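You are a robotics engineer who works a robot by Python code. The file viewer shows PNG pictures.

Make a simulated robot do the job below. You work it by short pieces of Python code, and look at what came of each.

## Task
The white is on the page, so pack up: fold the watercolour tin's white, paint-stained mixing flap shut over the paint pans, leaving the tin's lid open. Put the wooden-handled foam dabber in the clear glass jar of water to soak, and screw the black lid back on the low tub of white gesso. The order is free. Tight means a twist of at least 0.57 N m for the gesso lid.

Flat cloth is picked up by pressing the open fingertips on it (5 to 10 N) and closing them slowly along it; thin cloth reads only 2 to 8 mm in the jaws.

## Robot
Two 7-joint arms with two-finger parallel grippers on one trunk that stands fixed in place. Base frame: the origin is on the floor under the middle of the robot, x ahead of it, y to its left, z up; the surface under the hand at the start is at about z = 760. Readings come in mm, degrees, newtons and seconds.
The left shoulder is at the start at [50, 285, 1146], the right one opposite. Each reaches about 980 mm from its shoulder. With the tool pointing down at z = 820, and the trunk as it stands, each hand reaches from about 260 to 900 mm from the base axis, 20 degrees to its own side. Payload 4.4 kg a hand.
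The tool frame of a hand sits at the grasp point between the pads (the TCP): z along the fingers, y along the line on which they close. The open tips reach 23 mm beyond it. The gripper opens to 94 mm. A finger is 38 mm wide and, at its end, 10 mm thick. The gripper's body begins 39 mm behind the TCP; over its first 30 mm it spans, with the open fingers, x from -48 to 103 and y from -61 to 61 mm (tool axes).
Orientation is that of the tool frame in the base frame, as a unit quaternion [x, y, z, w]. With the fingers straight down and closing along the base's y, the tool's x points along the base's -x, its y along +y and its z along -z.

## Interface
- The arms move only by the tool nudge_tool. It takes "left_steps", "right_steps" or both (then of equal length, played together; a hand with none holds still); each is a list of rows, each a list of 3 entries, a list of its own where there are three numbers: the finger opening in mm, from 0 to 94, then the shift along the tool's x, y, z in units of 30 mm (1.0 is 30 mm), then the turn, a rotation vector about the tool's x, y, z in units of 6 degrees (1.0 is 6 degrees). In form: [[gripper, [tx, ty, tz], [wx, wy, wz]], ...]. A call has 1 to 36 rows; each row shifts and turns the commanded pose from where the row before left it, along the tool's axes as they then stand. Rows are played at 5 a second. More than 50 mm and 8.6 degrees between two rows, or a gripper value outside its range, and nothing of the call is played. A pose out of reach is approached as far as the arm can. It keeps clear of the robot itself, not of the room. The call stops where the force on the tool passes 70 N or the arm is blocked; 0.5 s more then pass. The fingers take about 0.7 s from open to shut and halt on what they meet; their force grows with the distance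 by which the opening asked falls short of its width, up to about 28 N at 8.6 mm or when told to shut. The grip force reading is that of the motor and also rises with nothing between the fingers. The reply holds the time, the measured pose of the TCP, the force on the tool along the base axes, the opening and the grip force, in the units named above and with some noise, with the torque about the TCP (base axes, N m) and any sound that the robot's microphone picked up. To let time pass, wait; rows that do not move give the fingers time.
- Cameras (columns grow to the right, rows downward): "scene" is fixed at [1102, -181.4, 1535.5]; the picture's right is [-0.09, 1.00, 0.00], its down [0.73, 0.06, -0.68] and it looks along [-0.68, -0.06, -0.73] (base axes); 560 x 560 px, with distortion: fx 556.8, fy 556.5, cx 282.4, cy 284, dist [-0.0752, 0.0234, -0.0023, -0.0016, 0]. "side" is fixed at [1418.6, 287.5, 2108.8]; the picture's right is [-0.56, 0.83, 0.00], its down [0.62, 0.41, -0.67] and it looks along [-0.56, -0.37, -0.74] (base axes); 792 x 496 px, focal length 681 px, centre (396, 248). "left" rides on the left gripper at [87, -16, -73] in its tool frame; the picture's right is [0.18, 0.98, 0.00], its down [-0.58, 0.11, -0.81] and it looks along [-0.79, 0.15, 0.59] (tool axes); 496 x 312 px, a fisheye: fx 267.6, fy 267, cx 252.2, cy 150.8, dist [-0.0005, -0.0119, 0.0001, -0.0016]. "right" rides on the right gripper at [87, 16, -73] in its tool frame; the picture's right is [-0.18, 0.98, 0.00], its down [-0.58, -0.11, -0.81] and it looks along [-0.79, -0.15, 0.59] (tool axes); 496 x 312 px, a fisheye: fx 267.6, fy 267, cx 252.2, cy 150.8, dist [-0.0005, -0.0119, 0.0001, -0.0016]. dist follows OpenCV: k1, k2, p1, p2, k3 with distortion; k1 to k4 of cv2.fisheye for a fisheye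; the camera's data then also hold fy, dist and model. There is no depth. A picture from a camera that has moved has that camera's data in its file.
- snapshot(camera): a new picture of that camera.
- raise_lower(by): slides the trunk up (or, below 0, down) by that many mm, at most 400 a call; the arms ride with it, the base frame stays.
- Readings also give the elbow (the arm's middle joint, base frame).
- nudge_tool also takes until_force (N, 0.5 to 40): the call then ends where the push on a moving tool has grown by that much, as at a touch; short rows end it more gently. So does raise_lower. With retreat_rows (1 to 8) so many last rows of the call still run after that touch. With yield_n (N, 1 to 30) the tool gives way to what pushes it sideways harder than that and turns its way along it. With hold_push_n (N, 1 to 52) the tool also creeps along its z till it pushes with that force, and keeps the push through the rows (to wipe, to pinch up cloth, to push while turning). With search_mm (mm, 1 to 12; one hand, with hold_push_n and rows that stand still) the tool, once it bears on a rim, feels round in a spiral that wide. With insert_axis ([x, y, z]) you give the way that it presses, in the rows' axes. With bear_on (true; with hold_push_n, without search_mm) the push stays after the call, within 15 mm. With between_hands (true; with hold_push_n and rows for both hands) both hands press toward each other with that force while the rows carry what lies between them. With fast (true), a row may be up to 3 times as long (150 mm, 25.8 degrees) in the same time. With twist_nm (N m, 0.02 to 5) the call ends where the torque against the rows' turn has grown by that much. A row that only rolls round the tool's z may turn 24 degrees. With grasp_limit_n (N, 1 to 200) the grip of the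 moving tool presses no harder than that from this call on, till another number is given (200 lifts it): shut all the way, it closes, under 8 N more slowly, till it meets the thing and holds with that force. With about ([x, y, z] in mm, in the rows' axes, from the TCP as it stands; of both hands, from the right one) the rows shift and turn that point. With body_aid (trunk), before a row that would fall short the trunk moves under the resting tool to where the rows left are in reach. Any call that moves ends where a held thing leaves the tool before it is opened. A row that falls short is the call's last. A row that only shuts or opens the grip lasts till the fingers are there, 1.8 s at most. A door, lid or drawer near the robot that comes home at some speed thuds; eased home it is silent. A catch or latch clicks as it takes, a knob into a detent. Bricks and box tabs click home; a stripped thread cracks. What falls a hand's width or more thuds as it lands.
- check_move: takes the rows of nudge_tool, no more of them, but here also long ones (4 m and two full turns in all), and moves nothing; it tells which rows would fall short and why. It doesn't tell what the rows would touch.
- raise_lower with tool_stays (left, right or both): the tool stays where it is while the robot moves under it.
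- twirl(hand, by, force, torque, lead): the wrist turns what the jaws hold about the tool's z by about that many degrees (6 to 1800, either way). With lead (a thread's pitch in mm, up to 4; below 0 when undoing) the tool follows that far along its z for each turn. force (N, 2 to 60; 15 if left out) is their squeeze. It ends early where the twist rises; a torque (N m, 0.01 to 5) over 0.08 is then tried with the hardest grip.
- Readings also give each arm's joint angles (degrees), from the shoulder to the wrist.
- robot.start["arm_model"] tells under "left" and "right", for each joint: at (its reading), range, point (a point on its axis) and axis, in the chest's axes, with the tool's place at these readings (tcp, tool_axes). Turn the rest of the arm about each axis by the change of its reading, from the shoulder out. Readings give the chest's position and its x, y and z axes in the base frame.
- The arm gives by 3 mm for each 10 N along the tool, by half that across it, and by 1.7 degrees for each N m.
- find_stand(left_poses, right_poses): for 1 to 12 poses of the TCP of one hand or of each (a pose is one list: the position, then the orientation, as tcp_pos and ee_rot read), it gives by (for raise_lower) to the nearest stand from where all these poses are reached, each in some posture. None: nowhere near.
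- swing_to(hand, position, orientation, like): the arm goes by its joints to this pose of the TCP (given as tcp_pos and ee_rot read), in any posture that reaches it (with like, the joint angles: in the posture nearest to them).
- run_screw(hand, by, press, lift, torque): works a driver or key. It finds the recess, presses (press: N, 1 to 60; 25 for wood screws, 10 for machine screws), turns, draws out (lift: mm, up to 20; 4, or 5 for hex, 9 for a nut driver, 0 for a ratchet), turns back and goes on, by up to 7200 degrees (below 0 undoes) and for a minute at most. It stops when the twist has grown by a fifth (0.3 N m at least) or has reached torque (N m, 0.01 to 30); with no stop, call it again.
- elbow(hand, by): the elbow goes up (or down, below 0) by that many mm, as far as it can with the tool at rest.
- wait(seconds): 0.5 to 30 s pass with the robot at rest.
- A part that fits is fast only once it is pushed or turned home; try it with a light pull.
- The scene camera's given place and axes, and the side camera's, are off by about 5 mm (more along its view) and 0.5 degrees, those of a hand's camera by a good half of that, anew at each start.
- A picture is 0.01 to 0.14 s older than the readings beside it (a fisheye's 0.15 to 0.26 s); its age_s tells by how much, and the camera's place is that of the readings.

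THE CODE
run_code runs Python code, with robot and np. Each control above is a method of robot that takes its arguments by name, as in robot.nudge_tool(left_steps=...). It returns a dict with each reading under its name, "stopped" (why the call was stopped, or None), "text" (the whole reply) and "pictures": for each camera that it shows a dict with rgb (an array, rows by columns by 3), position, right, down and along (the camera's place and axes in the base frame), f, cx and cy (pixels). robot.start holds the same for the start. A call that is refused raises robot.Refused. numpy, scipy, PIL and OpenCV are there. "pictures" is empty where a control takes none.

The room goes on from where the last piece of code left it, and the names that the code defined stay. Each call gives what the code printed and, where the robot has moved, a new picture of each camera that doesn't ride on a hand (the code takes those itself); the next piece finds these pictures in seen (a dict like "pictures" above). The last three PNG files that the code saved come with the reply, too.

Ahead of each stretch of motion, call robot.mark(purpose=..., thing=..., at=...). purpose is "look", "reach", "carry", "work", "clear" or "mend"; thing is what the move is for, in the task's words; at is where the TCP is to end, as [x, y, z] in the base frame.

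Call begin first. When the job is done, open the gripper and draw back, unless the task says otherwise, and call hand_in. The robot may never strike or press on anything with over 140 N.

Request:
begin()

```text
The code runs in /workdir/runs/start0.
t: 0.0
left_tcp_pos: [590.5, -4.4, 1146.6]
left_ee_rot: [-0.001, 1.0, 0.0, 0.0]
left_wrist_force: [0.7, -0.7, -0.7]
left_torque: [-0.01, -0.02, -0.01]
left_opening: 93.8
left_finger_force: 0.2
left_joint angles: [88.1, 9.6, -64.2, 84.4, 85.3, -115.2, 73.5]
left_elbow: [466.1, 336.5, 1140.5]
right_tcp_pos: [412.0, -526.8, 1152.6]
right_ee_rot: [-0.001, 1.0, 0.0, 0.001]
right_wrist_force: [-0.9, 0.3, 0.3]
right_torque: [-0.01, 0.0, 0.01]
right_opening: 94.2
right_finger_force: 0.1
right_joint angles: [5.7, 99.4, 13.5, 116.5, 107.3, -102.7, 29.0]
right_elbow: [64.4, -697.1, 1220.9]
trunk travel left (down, up): [-225.0, 338.0]
chest position: [-0.0, 1.1, 1145.0]
chest axes: [[1.0, 0.0002, 0.0], [-0.0002, 1.0, 0.0], [0.0, 0.0, 1.0]]
at 0 s; pictures: scene, side
```

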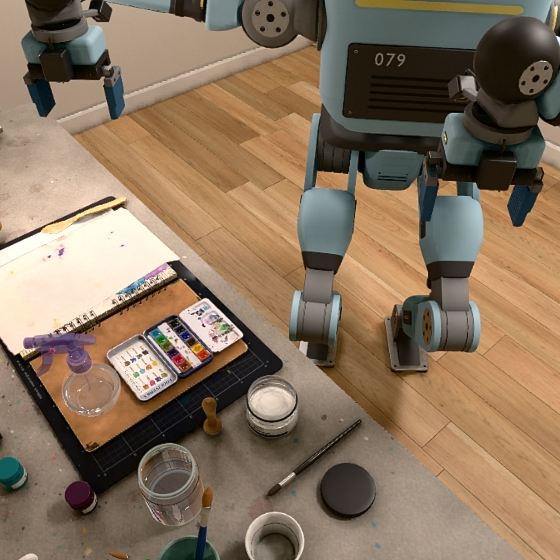

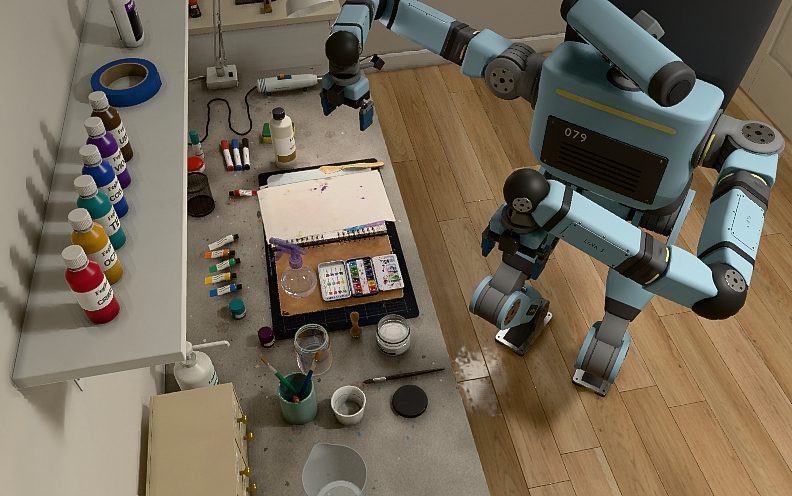

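```python
import cv2, os, json
from PIL import Image
print(robot.start.keys())
print(robot.start['text'])
P=robot.start['pictures']
for k,v in P.items(): print(k,{a:b for a,b in v.items() if a!='rgb'})
print(robot.start['arm_model'])
def crop(rgb,box,s,name):
    im=Image.fromarray(rgb).crop(box); im=im.resize((im.width*s,im.height*s),Image.BICUBIC); im.save(name)
crop(P['scene']['rgb'],(80,270,400,560),4,'a.png')
crop(P['side']['rgb'],(250,220,470,450),5,'b.png')
r=robot.snapshot(camera='left'); print(r.keys()); 
L=r['pictures']['left']; print({a:b for a,b in L.items() if a!='rgb'})
crop(L['rgb'],(0,0,496,312),3,'c.png')
```

```text
dict_keys(['stopped', 'text', 't', 'left_tcp_pos', 'left_ee_rot', 'left_wrist_force', 'left_torque', 'left_opening', 'left_finger_force', 'left_joint angles', 'left_elbow', 'right_tcp_pos', 'right_ee_rot', 'right_wrist_force', 'right_torque', 'right_opening', 'right_finger_force', 'right_joint angles', 'right_elbow', 'trunk travel left (down, up)', 'chest position', 'chest axes', 'pictures', 'arm_model'])
t: 0.0
left_tcp_pos: [590.5, -4.4, 1146.6]
left_ee_rot: [-0.001, 1.0, 0.0, 0.0]
left_wrist_force: [0.7, -0.7, -0.7]
left_torque: [-0.01, -0.02, -0.01]
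left_opening: 93.8
left_finger_force: 0.2
left_joint angles: [88.1, 9.6, -64.2, 84.4, 85.3, -115.2, 73.5]
left_elbow: [466.1, 336.5, 1140.5]
right_tcp_pos: [412.0, -526.8, 1152.6]
right_ee_rot: [-0.001, 1.0, 0.0, 0.001]
right_wrist_force: [-0.9, 0.3, 0.3]
right_torque: [-0.01, 0.0, 0.01]
right_opening: 94.2
right_finger_force: 0.1
right_joint angles: [5.7, 99.4, 13.5, 116.5, 107.3, -102.7, 29.0]
right_elbow: [64.4, -697.1, 1220.9]
trunk travel left (down, up): [-225.0, 338.0]
chest position: [-0.0, 1.1, 1145.0]
chest axes: [[1.0, 0.0002, 0.0], [-0.0002, 1.0, 0.0], [0.0, 0.0, 1.0]]
scene {'position': array([1102. , -181.4, 1535.5]), 'right': array([-0.0883,  0.9961,  0.    ]), 'down': array([ 0.7273,  0.0645, -0.6833]), 'along': array([-0.6806, -0.0603, -0.7302]), 'f': 556.8, 'cx': 282.4, 'cy': 284.0, 'fy': 556.5, 'dist': array([-0.0752,  0.0234, -0.0023, -0.0016,  0.    ]), 'model': 'radial', 'age_s': 0.019}
right {'position': array([ 323.2, -510.1, 1226.2]), 'right': array([1.847e-01, 9.828e-01, 2.000e-04]), 'down': array([ 0.5824, -0.1096,  0.8054]), 'along': array([ 0.7917, -0.1486, -0.5927]), 'f': 267.6, 'cx': 252.2, 'cy': 150.8, 'fy': 267.0, 'dist': array([-0.0005, -0.0119,  0.0001, -0.0016]), 'model': 'fisheye', 'age_s': 0.186}
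left {'position': array([ 501.2,  -19.6, 1221.6]), 'right': array([-0.1844,  0.9828,  0.001 ]), 'down': array([0.5819, 0.1083, 0.806 ]), 'along': array([ 0.7921,  0.1491, -0.5919]), 'f': 267.6, 'cx': 252.2, 'cy': 150.8, 'fy': 267.0, 'dist': array([-0.0005, -0.0119,  0.0001, -0.0016]), 'model': 'fisheye', 'age_s': 0.256}
side {'position': array([1418.6,  287.5, 2108.8]), 'right': array([-0.5551,  0.8318,  0.    ]), 'down': array([ 0.6184,  0.4127, -0.6688]), 'along': array([-0.5563, -0.3713, -0.7434]), 'f': 681.4, 'cx': 396.0, 'cy': 248.0, 'age_s': 0.03}
{'left': {'at': [88.14, 9.56, -64.2, 84.42, 85.33, -115.17, 73.47], 'range': [[-66.0, 170.0], [-23.0, 147.0], [-147.0, 147.0], [2.0, 144.0], [-164.0, 164.0], [-115.0, 115.0], [-172.0, 172.0]], 'point': [[50.0, 209.4, 0.0], [50.0, 285.0, 0.0], [174.2, 305.9, -4.0], [467.2, 337.0, -4.8], [519.6, 231.0, 48.1], [590.0, -5.0, 163.7], [590.0, -5.0, 108.7]], 'axis': [[0.0, -1.0, 0.0], [0.0324, 0.0, 0.9995], [-0.9856, -0.166, 0.0319], [0.0431, -0.4292, -0.9022], [-0.2586, 0.8675, -0.425], [-0.9583, -0.2857, 0.0], [0.0001, -0.0002, 1.0]], 'slides': [False, False, False, False, False, False, False], 'tcp': [590.0, -4.9, 1.7], 'tool_axes': [[-1.0, -0.0013, 0.0001], [-0.0013, 1.0, 0.0002], [-0.0001, 0.0002, -1.0]]}, 'right': {'at': [5.67, 99.38, 13.54, 116.48, 107.3, -102.69, 29.05], 'range': [[-66.0, 170.0], [-23.0, 147.0], [-147.0, 147.0], [2.0, 144.0], [-164.0, 164.0], [-115.0, 115.0], [-172.0, 172.0]], 'point': [[50.0, -209.4, 0.0], [50.0, -285.0, 0.0], [48.0, -409.3, 20.4], [62.1, -698.6, 74.6], [179.4, -655.3, 108.5], [411.4, -526.3, 168.2], [411.4, -526.4, 113.2]], 'axis': [[0.0, -1.0, 0.0], [-0.9951, 0.0, -0.0987], [-0.0161, -0.9866, 0.1622], [-0.3278, 0.1585, 0.9314], [0.8527, 0.474, 0.2194], [0.4858, -0.8741, 0.0004], [-0.0001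, -0.0005, -1.0]], 'slides': [False, False, False, False, False, False, False], 'tcp': [411.3, -526.4, 6.2], 'tool_axes': [[-1.0, -0.0003, 0.0001], [-0.0003, 1.0, -0.0005], [-0.0001, -0.0005, -1.0]]}}
dict_keys(['stopped', 'text', 'taken', 'pictures'])
{'position': array([ 501.2,  -19.6, 1221.6]), 'right': array([-0.1844,  0.9828,  0.001 ]), 'down': array([0.5819, 0.1083, 0.806 ]), 'along': array([ 0.7921,  0.1491, -0.5919]), 'f': 267.6, 'cx': 252.2, 'cy': 150.8, 'fy': 267.0, 'dist': array([-0.0005, -0.0119,  0.0001, -0.0016]), 'model': 'fisheye', 'age_s': 0.256}
at 0 s; pictures: a.png, b.png, c.png
```

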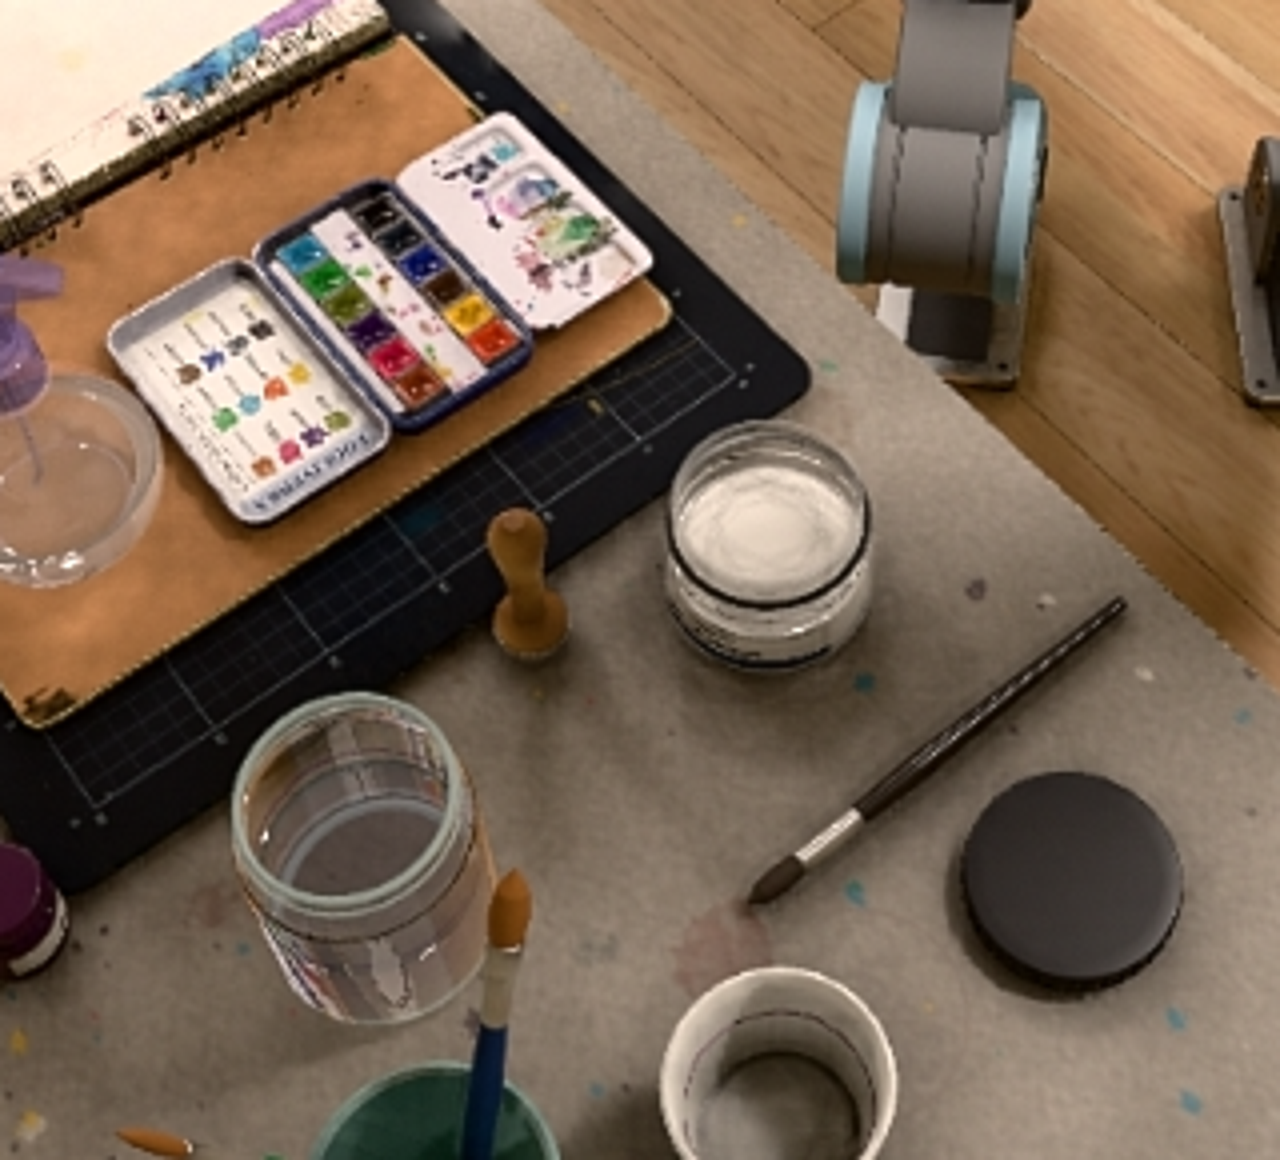

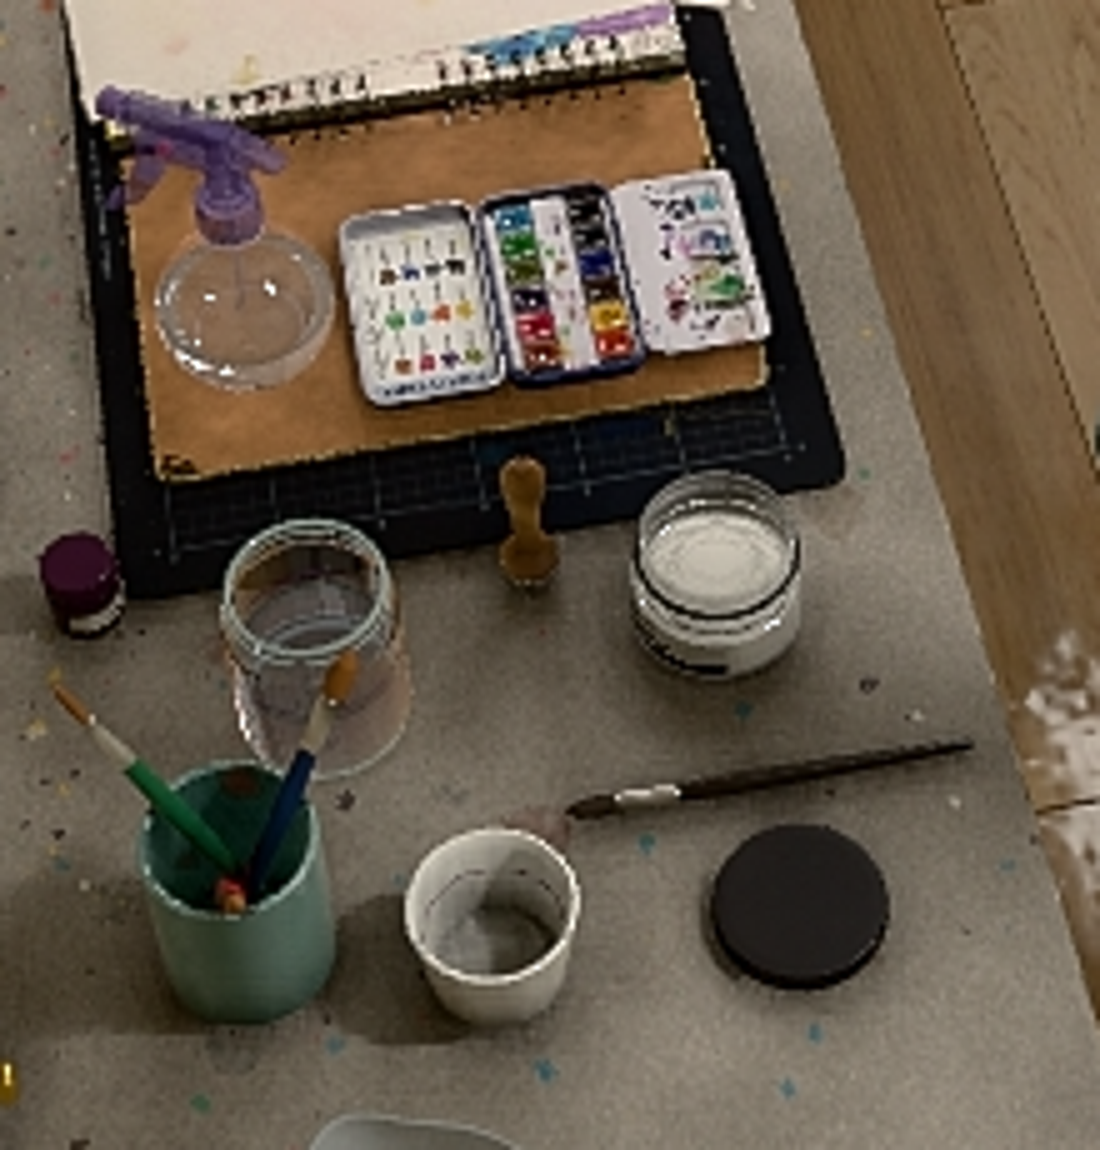

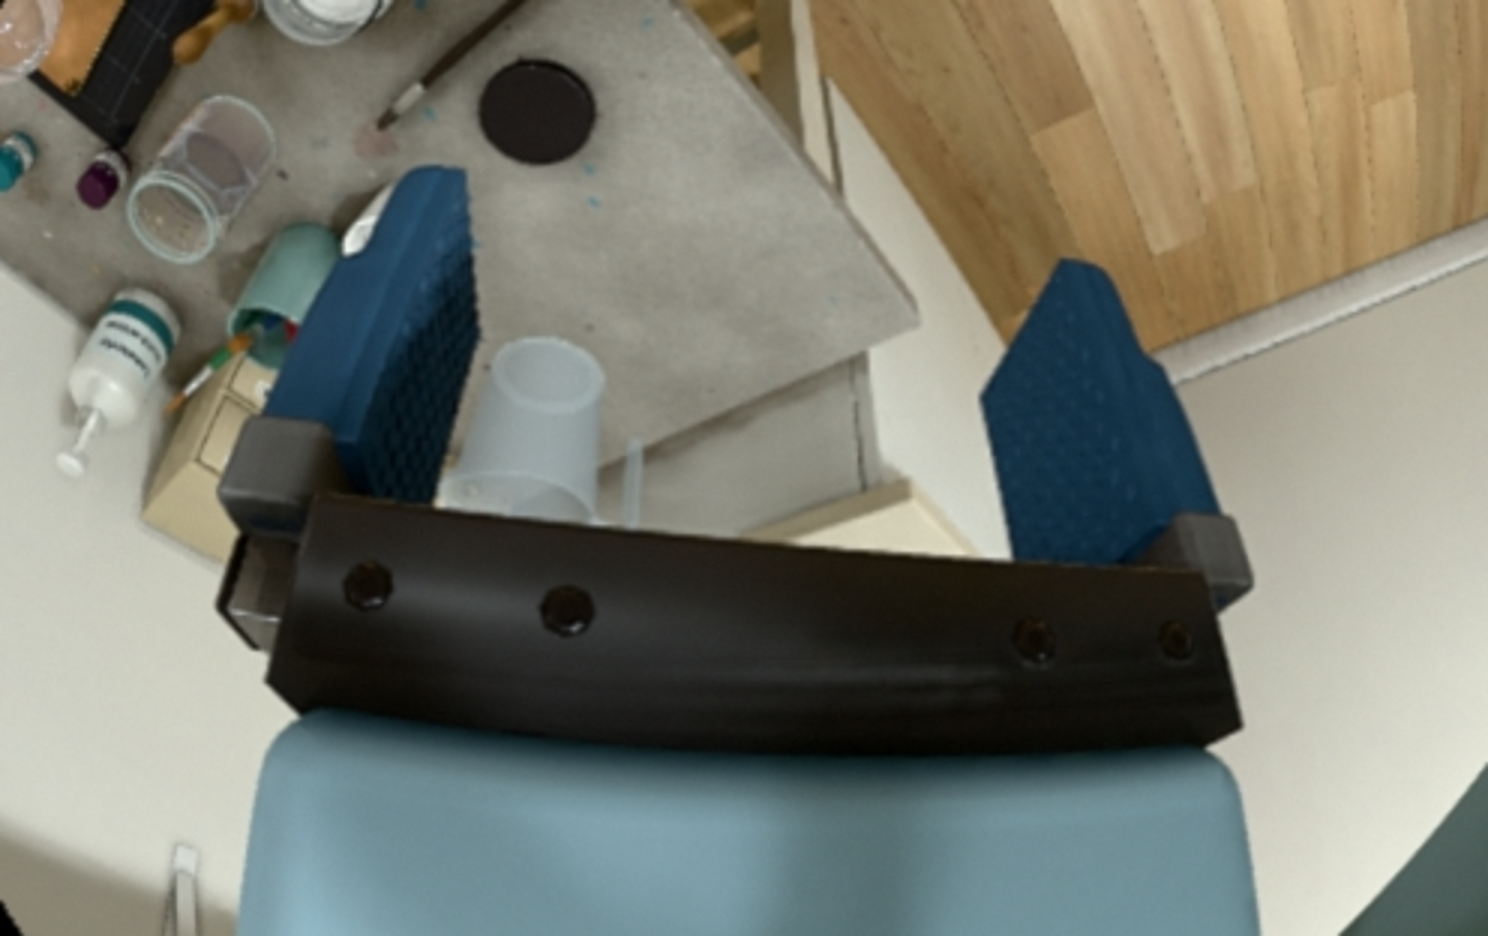

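```python
from scipy.spatial.transform import Rotation as Rot
from scipy.optimize import least_squares
np.set_printoptions(precision=1,suppress=True,linewidth=160)
def camR(c): return np.array([c['right'],c['down'],c['along']],float)
def K(c): return np.array([[c['f'],0,c['cx']],[0,c.get('fy',c['f']),c['cy']],[0,0,1.]])
def proj(c,X):
    X=np.atleast_2d(np.array(X,float)); p=(X-np.array(c['position']))@camR(c).T
    m=c.get('model')
    if m=='fisheye':
        r=np.hypot(p[:,0],p[:,1]); th=np.arctan2(r,p[:,2]); k=c['dist']
        td=th*(1+k[0]*th**2+k[1]*th**4+k[2]*th**6+k[3]*th**8)
        s=td/np.maximum(r,1e-9)
        return np.c_[c['f']*p[:,0]*s+c['cx'],c['fy']*p[:,1]*s+c['cy']]
    d=np.array(c['dist'],float) if 'dist' in c else np.zeros(5)
    u,_=cv2.projectPoints(p.reshape(-1,1,3),np.zeros(3),np.zeros(3),K(c),d)
    return u.reshape(-1,2)
def ray(c,uv):
    uv=np.array(uv,float).reshape(1,1,2)
    if c.get('model')=='fisheye':
        x=(uv[0,0,0]-c['cx'])/c['f']; y=(uv[0,0,1]-c['cy'])/c['fy']; td=np.hypot(x,y); k=c['dist']; th=td
        for _ in range(20): th=td/(1+k[0]*th**2+k[1]*th**4+k[2]*th**6+k[3]*th**8)
        v=np.array([x/td*np.sin(th),y/td*np.sin(th),np.cos(th)])
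    else:
        d=np.array(c['dist'],float) if 'dist' in c else np.zeros(5)
        n=cv2.undistortPoints(uv,K(c),d).ravel(); v=np.array([n[0],n[1],1.])
    v=camR(c).T@v; return v/np.linalg.norm(v)
def onz(c,uv,z):
    v=ray(c,uv); p=np.array(c['position'],float); return p+v*(z-p[2])/v[2]
def tri(obs):
    A=np.zeros((3,3));b=np.zeros(3)
    for c,uv in obs:
        v=ray(c,uv);M=np.eye(3)-np.outer(v,v);A+=M;b+=M@np.array(c['position'])
    X=np.linalg.solve(A,b)
    return X,[proj(c,X)[0]-np.array(uv) for c,uv in obs]
S=P['scene'];D=P['side']
a=lambda x,y:(80+(x+.5)/4-.5,270+(y+.5)/4-.5)
b=lambda x,y:(250+(x+.5)/5-.5,220+(y+.5)/5-.5)
cc=lambda x,y:((x+.5)/3-.5,(y+.5)/3-.5)
pts={'lid':(a(1073,877),b(800,902),cc(537,113)),'tubrim':(a(769,513),b(717,543),None),'dabtop':(a(516,520),b(521,468),None),'dabbase':(a(531,622),b(528,558),None),
'jarrim':(a(348,798),b(307,587),cc(172,217)),'brushtip':(a(752,901),b(568,813),cc(378,127)),'brushend':(a(1123,601),b(972,745),None),
'cuprim':(a(778,1075),b(492,905),None),'spot1':(a(864,683),b(742,710),None),'spot2':(a(854,891),b(646,843),cc(429,113)),'spot3':(a(1176,1019),b(815,1032),cc(589,169)),'spot4':(a(1190,1101),b(787,1088),cc(593,202)),'spot5':(a(976,589),b(868,685),None),
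'flapA':(a(507,112),b(727,170),None),'flapB':(a(655,262),b(771,337),None),'flapC':(a(398,175),b(612,186),None),'flapD':(a(535,330),b(652,352),None),
'bookcorner':(a(672,315),b(767,383),None),'bookc2':(a(35,727),b(160,480),None),'matc':(a(810,385),b(845,480),None),
'lidA':(a(108,332),b(340,218),None),'lidB':(a(247,523),b(372,405),None),'bluebrush':(a(516,870),b(350,652),None),'spray':(None,None,None)}
for k,(u,v,w) in pts.items():
    if u is None: continue
    X,e=tri([(S,u),(D,v)]); print(k,X,e, '' if w is None else tri([(S,u),(D,v),(L,w)]))
r=robot.snapshot(camera='right'); Rr=r['pictures']['right']; crop(Rr['rgb'],(0,0,496,312),3,'c.png')
```

```text
lid [ 762.8 -114.6  742.4] [array([ 0.2, -1. ]), array([-0.4,  0.5])] (array([ 772.6, -112.7,  763. ]), [array([ 2.7, -0.1]), array([-2. , -0.5]), array([ 0.2, -0.8])])
tubrim [ 644.1 -238.3  783.8] [array([ 0. , -0.4]), array([-0.2,  0.2])] 
dabtop [ 671.2 -331.1  806.4] [array([0. , 0.6]), array([ 0.1, -0.3])] 
dabbase [ 669.7 -333.1  727.5] [array([ 0.1, -0.2]), array([-0.1,  0.1])] 
jarrim [ 789.9 -366.   819.9] [array([ 0.4, -1.1]), array([-0.5,  0.4])] (array([ 805.4, -353.4,  852.9]), [array([3.3, 0.1]), array([-1.8, -0.6]), array([-0.2, -0.4])])
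brushtip [ 778.5 -231.4  733.1] [array([ 0.2, -0.6]), array([-0.3,  0.3])] (array([ 791.5, -225.7,  762.4]), [array([2.8, 0.4]), array([-2.1, -1.1]), array([ 0.5, -0.7])])
brushend [642.4 -95.3 732.2] [array([0., 0.]), array([-0., -0.])] 
cuprim [ 857.  -213.6  782.9] [array([ 0.2, -0.4]), array([-0.2,  0.1])] 
spot1 [ 684.5 -197.2  727.7] [array([ 0.1, -0.3]), array([-0.2,  0.2])] 
spot2 [ 769.  -194.4  727.6] [array([ 0.2, -0.7]), array([-0.3,  0.3])] (array([ 782.1, -189.7,  756.2]), [array([3.1, 0.4]), array([-2.1, -1. ]), array([ 0.3, -0.8])])
spot3 [809.4 -76.5 735.2] [array([ 0.2, -1. ]), array([-0.5,  0.5])] (array([818.2, -75.9, 755.9]), [array([2.7, 0. ]), array([-2.3, -0.8]), array([ 0.7, -0.8])])
spot4 [838.2 -72.2 735.8] [array([ 0.2, -0.8]), array([-0.4,  0.4])] (array([846.3, -71.6, 756.1]), [array([2.7, 0.4]), array([-2.1, -1. ]), array([ 0.6, -0.8])])
spot5 [ 639.4 -154.8  728.2] [array([ 0. , -0.1]), array([-0.1,  0. ])] 
flapA [ 411.3 -387.9  740.5] [array([0.3, 0.8]), array([-0. , -0.6])] 
flapB [ 493.  -305.8  738.7] [array([0.1, 0.7]), array([ 0.1, -0.5])] 
flapC [ 458.  -430.4  744.7] [array([0.2, 0.7]), array([ 0. , -0.5])] 
flapD [ 529.5 -355.2  730.2] [array([0.1, 0.8]), array([ 0.1, -0.5])] 
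bookcorner [ 511.  -296.5  724.9] [array([0.1, 0.3]), array([ 0. , -0.2])] 
bookc2 [ 719.9 -531.6  697.7] [array([ 0.4, -0.8]), array([-0.4,  0.3])] 
matc [ 538.4 -231.8  719.4] [array([-0. , -0.3]), array([-0.1,  0.2])] 
lidA [ 546.3 -546.5  728. ] [array([0.1, 0.4]), array([ 0. , -0.3])] 
lidB [ 624.2 -466.6  706.2] [array([0. , 0.4]), array([ 0.1, -0.2])] 
bluebrush [ 841.4 -291.9  895.3] [array([ 0.1, -0.2]), array([-0.1,  0.1])]
at 0 s; pictures: c.png
```

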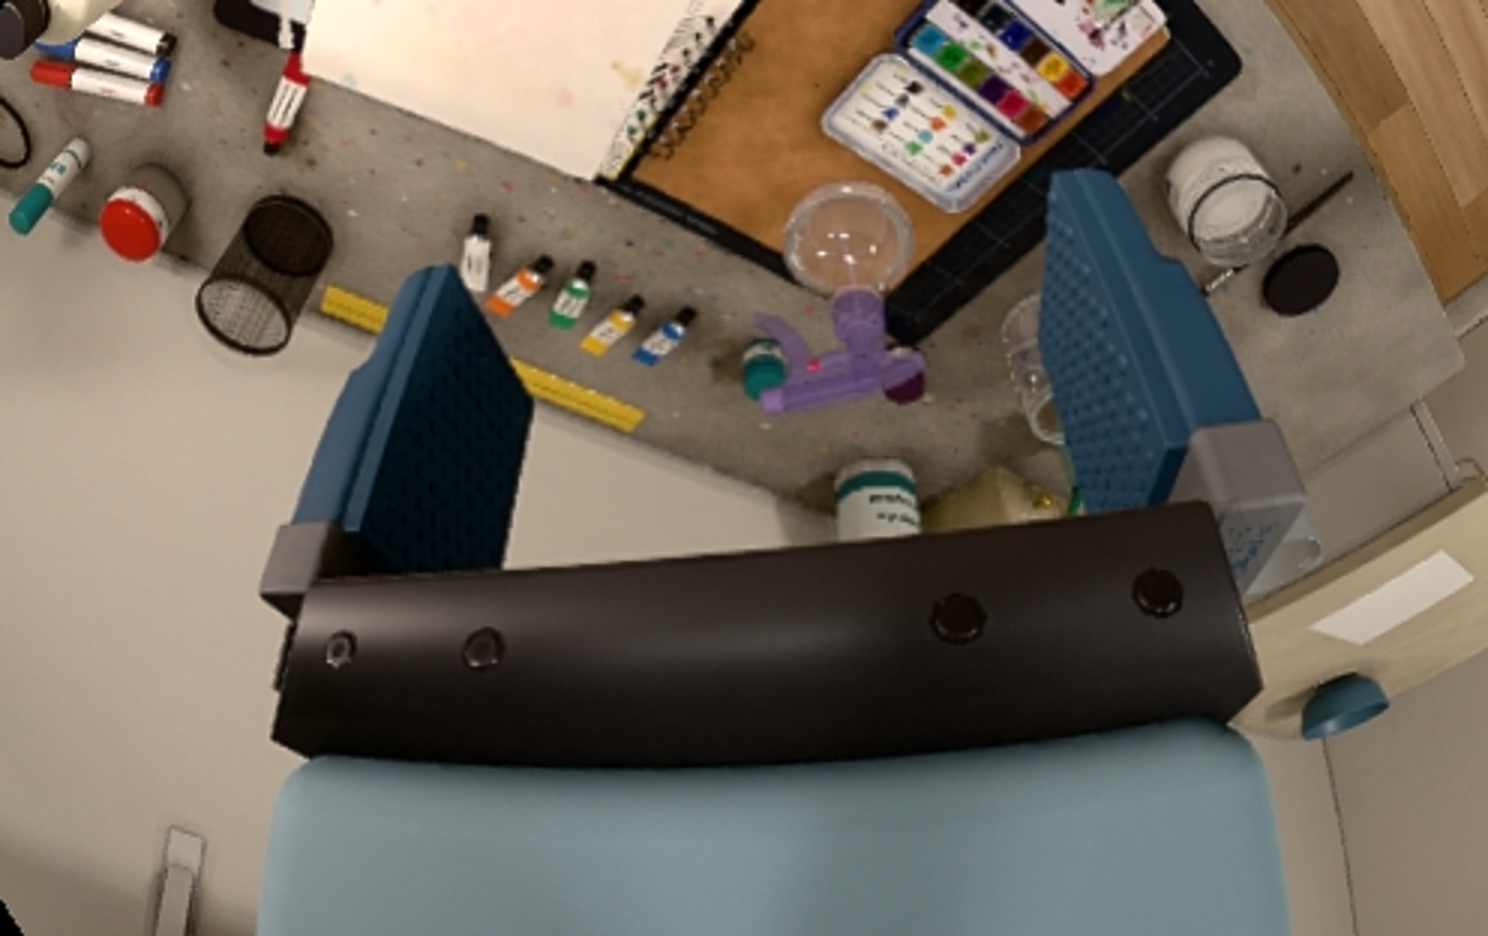

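```python
def avg(cam,n=6):
    ims=[robot.snapshot(camera=cam)['pictures'][cam] for _ in range(n)]
    c=dict(ims[-1]); c['rgb']=np.mean([i['rgb'].astype(float) for i in ims],0).round().astype(np.uint8); return c
S0,D0,L0,R0=avg('scene'),avg('side'),avg('left'),avg('right')
from PIL import ImageDraw
def view(c,box,s,name,pts=None,lines=None,gain=1.0,grid=0):
    rgb=np.clip(255*(c['rgb']/255.)**(1/gain),0,255).astype(np.uint8)
    im=Image.fromarray(rgb).crop(box); im=im.resize((im.width*s,im.height*s),Image.LANCZOS)
    d=ImageDraw.Draw(im)
    T=lambda u:((u[0]-box[0]+.5)*s-.5,(u[1]-box[1]+.5)*s-.5)
    if grid:
        for x in range((box[0]//grid+1)*grid,box[2],grid):
            X=T((x,0))[0]; d.line([(X,0),(X,8)],fill='yellow'); d.text((X+2,8),str(x),fill='yellow')
        for y in range((box[1]//grid+1)*grid,box[3],grid):
            Y=T((0,y))[1]; d.line([(0,Y),(8,Y)],fill='yellow'); d.text((10,Y-4),str(y),fill='yellow')
    if pts is not None:
        for u in proj(c,pts):
            x,y=T(u); d.line([(x-4,y),(x+4,y)],fill='lime'); d.line([(x,y-4),(x,y+4)],fill='lime')
    for l in (lines or []):
        d.line([T(u) for u in proj(c,l)],fill='red')
    im.save(name)
view(R0,(250,0,496,160),6,'a.png',gain=1.2)
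view(L0,(0,0,240,130),6,'b.png',gain=1.2)
view(S0,(0,180,280,560),4,'c.png',gain=1.2)
```

```text
at 0 s; pictures: a.png, b.png, c.png
```

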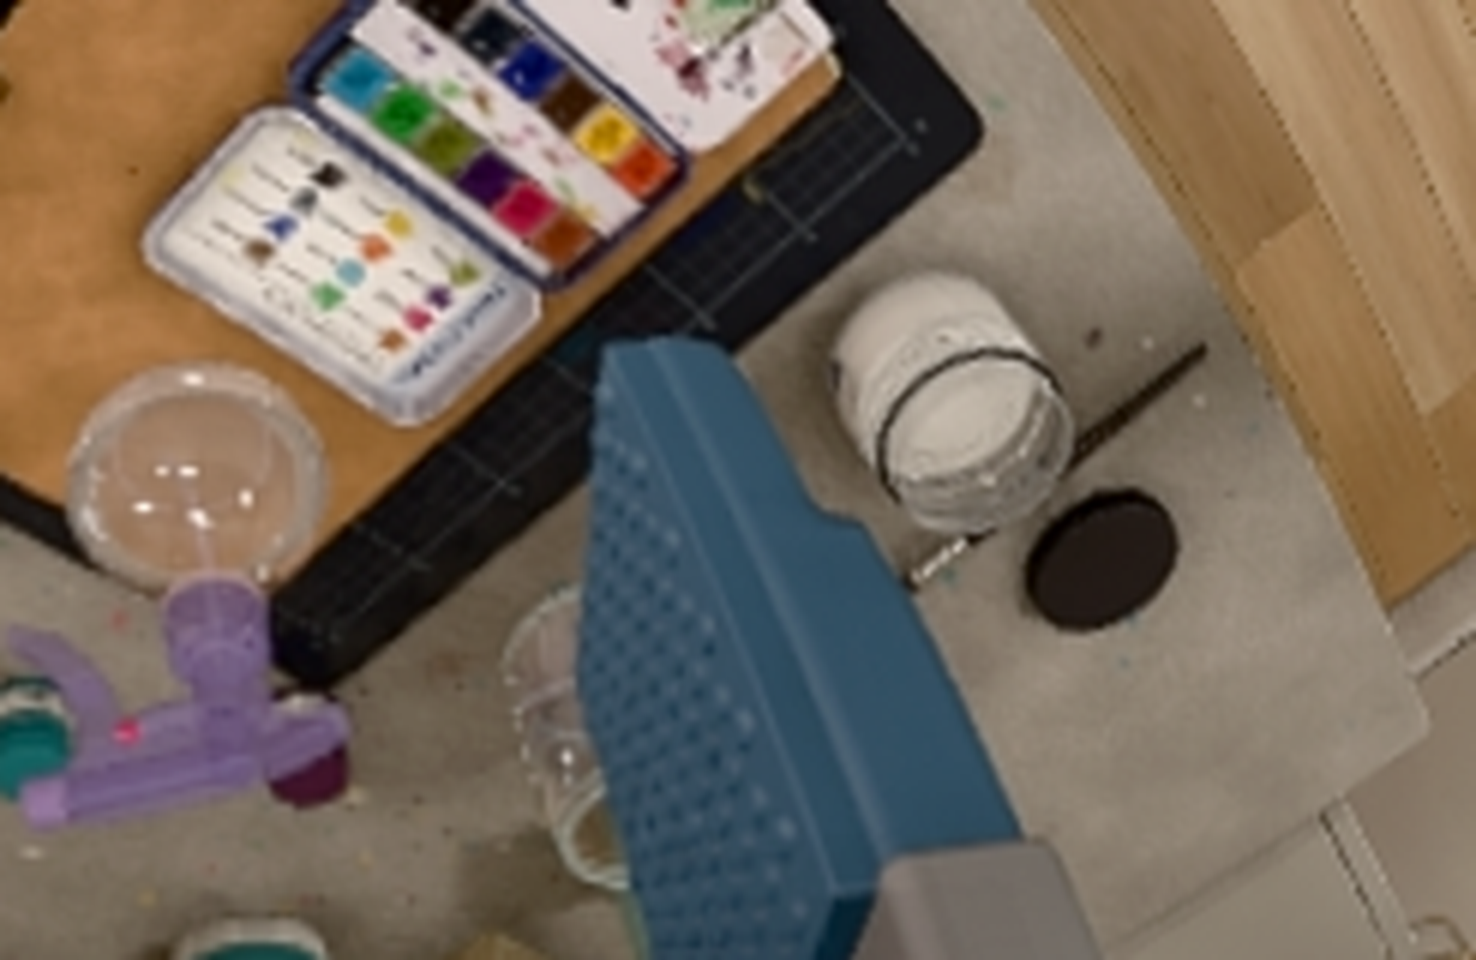

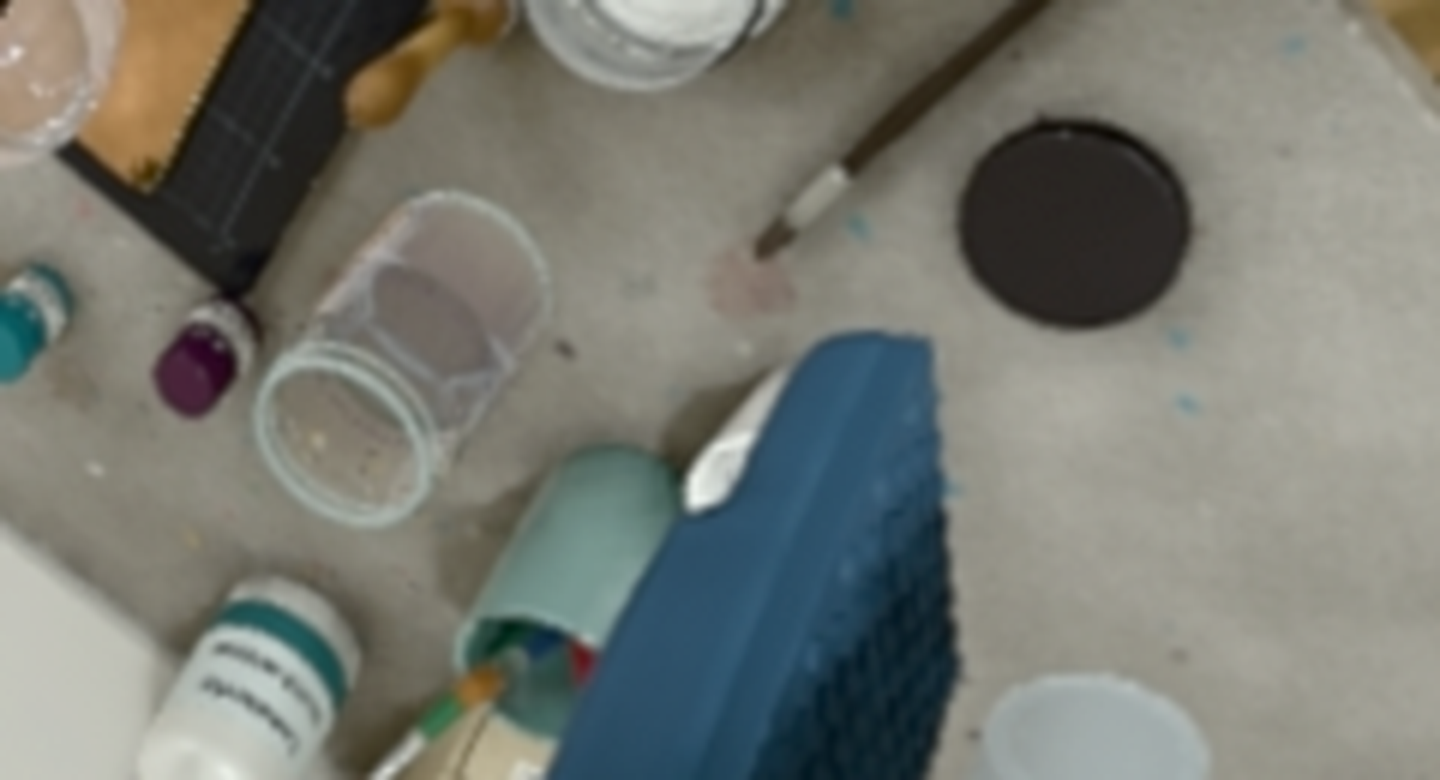

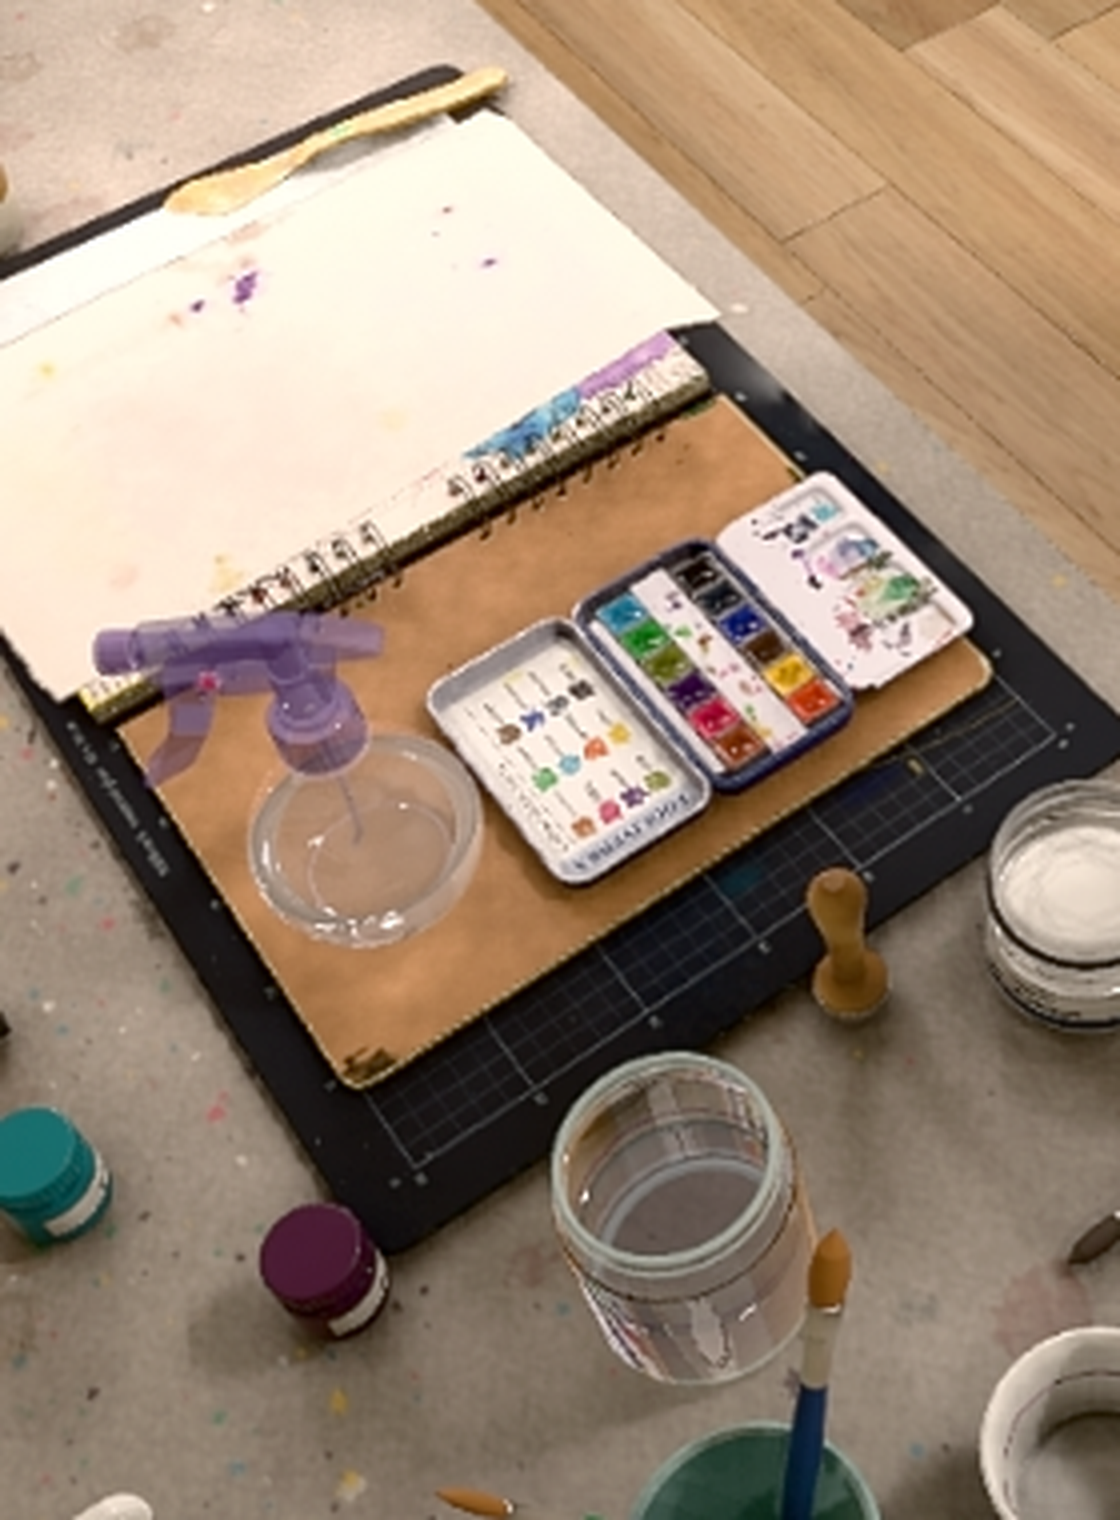

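```python
view(D0,(180,210,470,450),5,'a.png',gain=1.3)
view(S0,(130,280,260,410),10,'b.png',gain=1.0)
view(D0,(310,240,420,320),12,'c.png',gain=1.2)
```

```text
at 0 s; pictures: a.png, b.png, c.png
```

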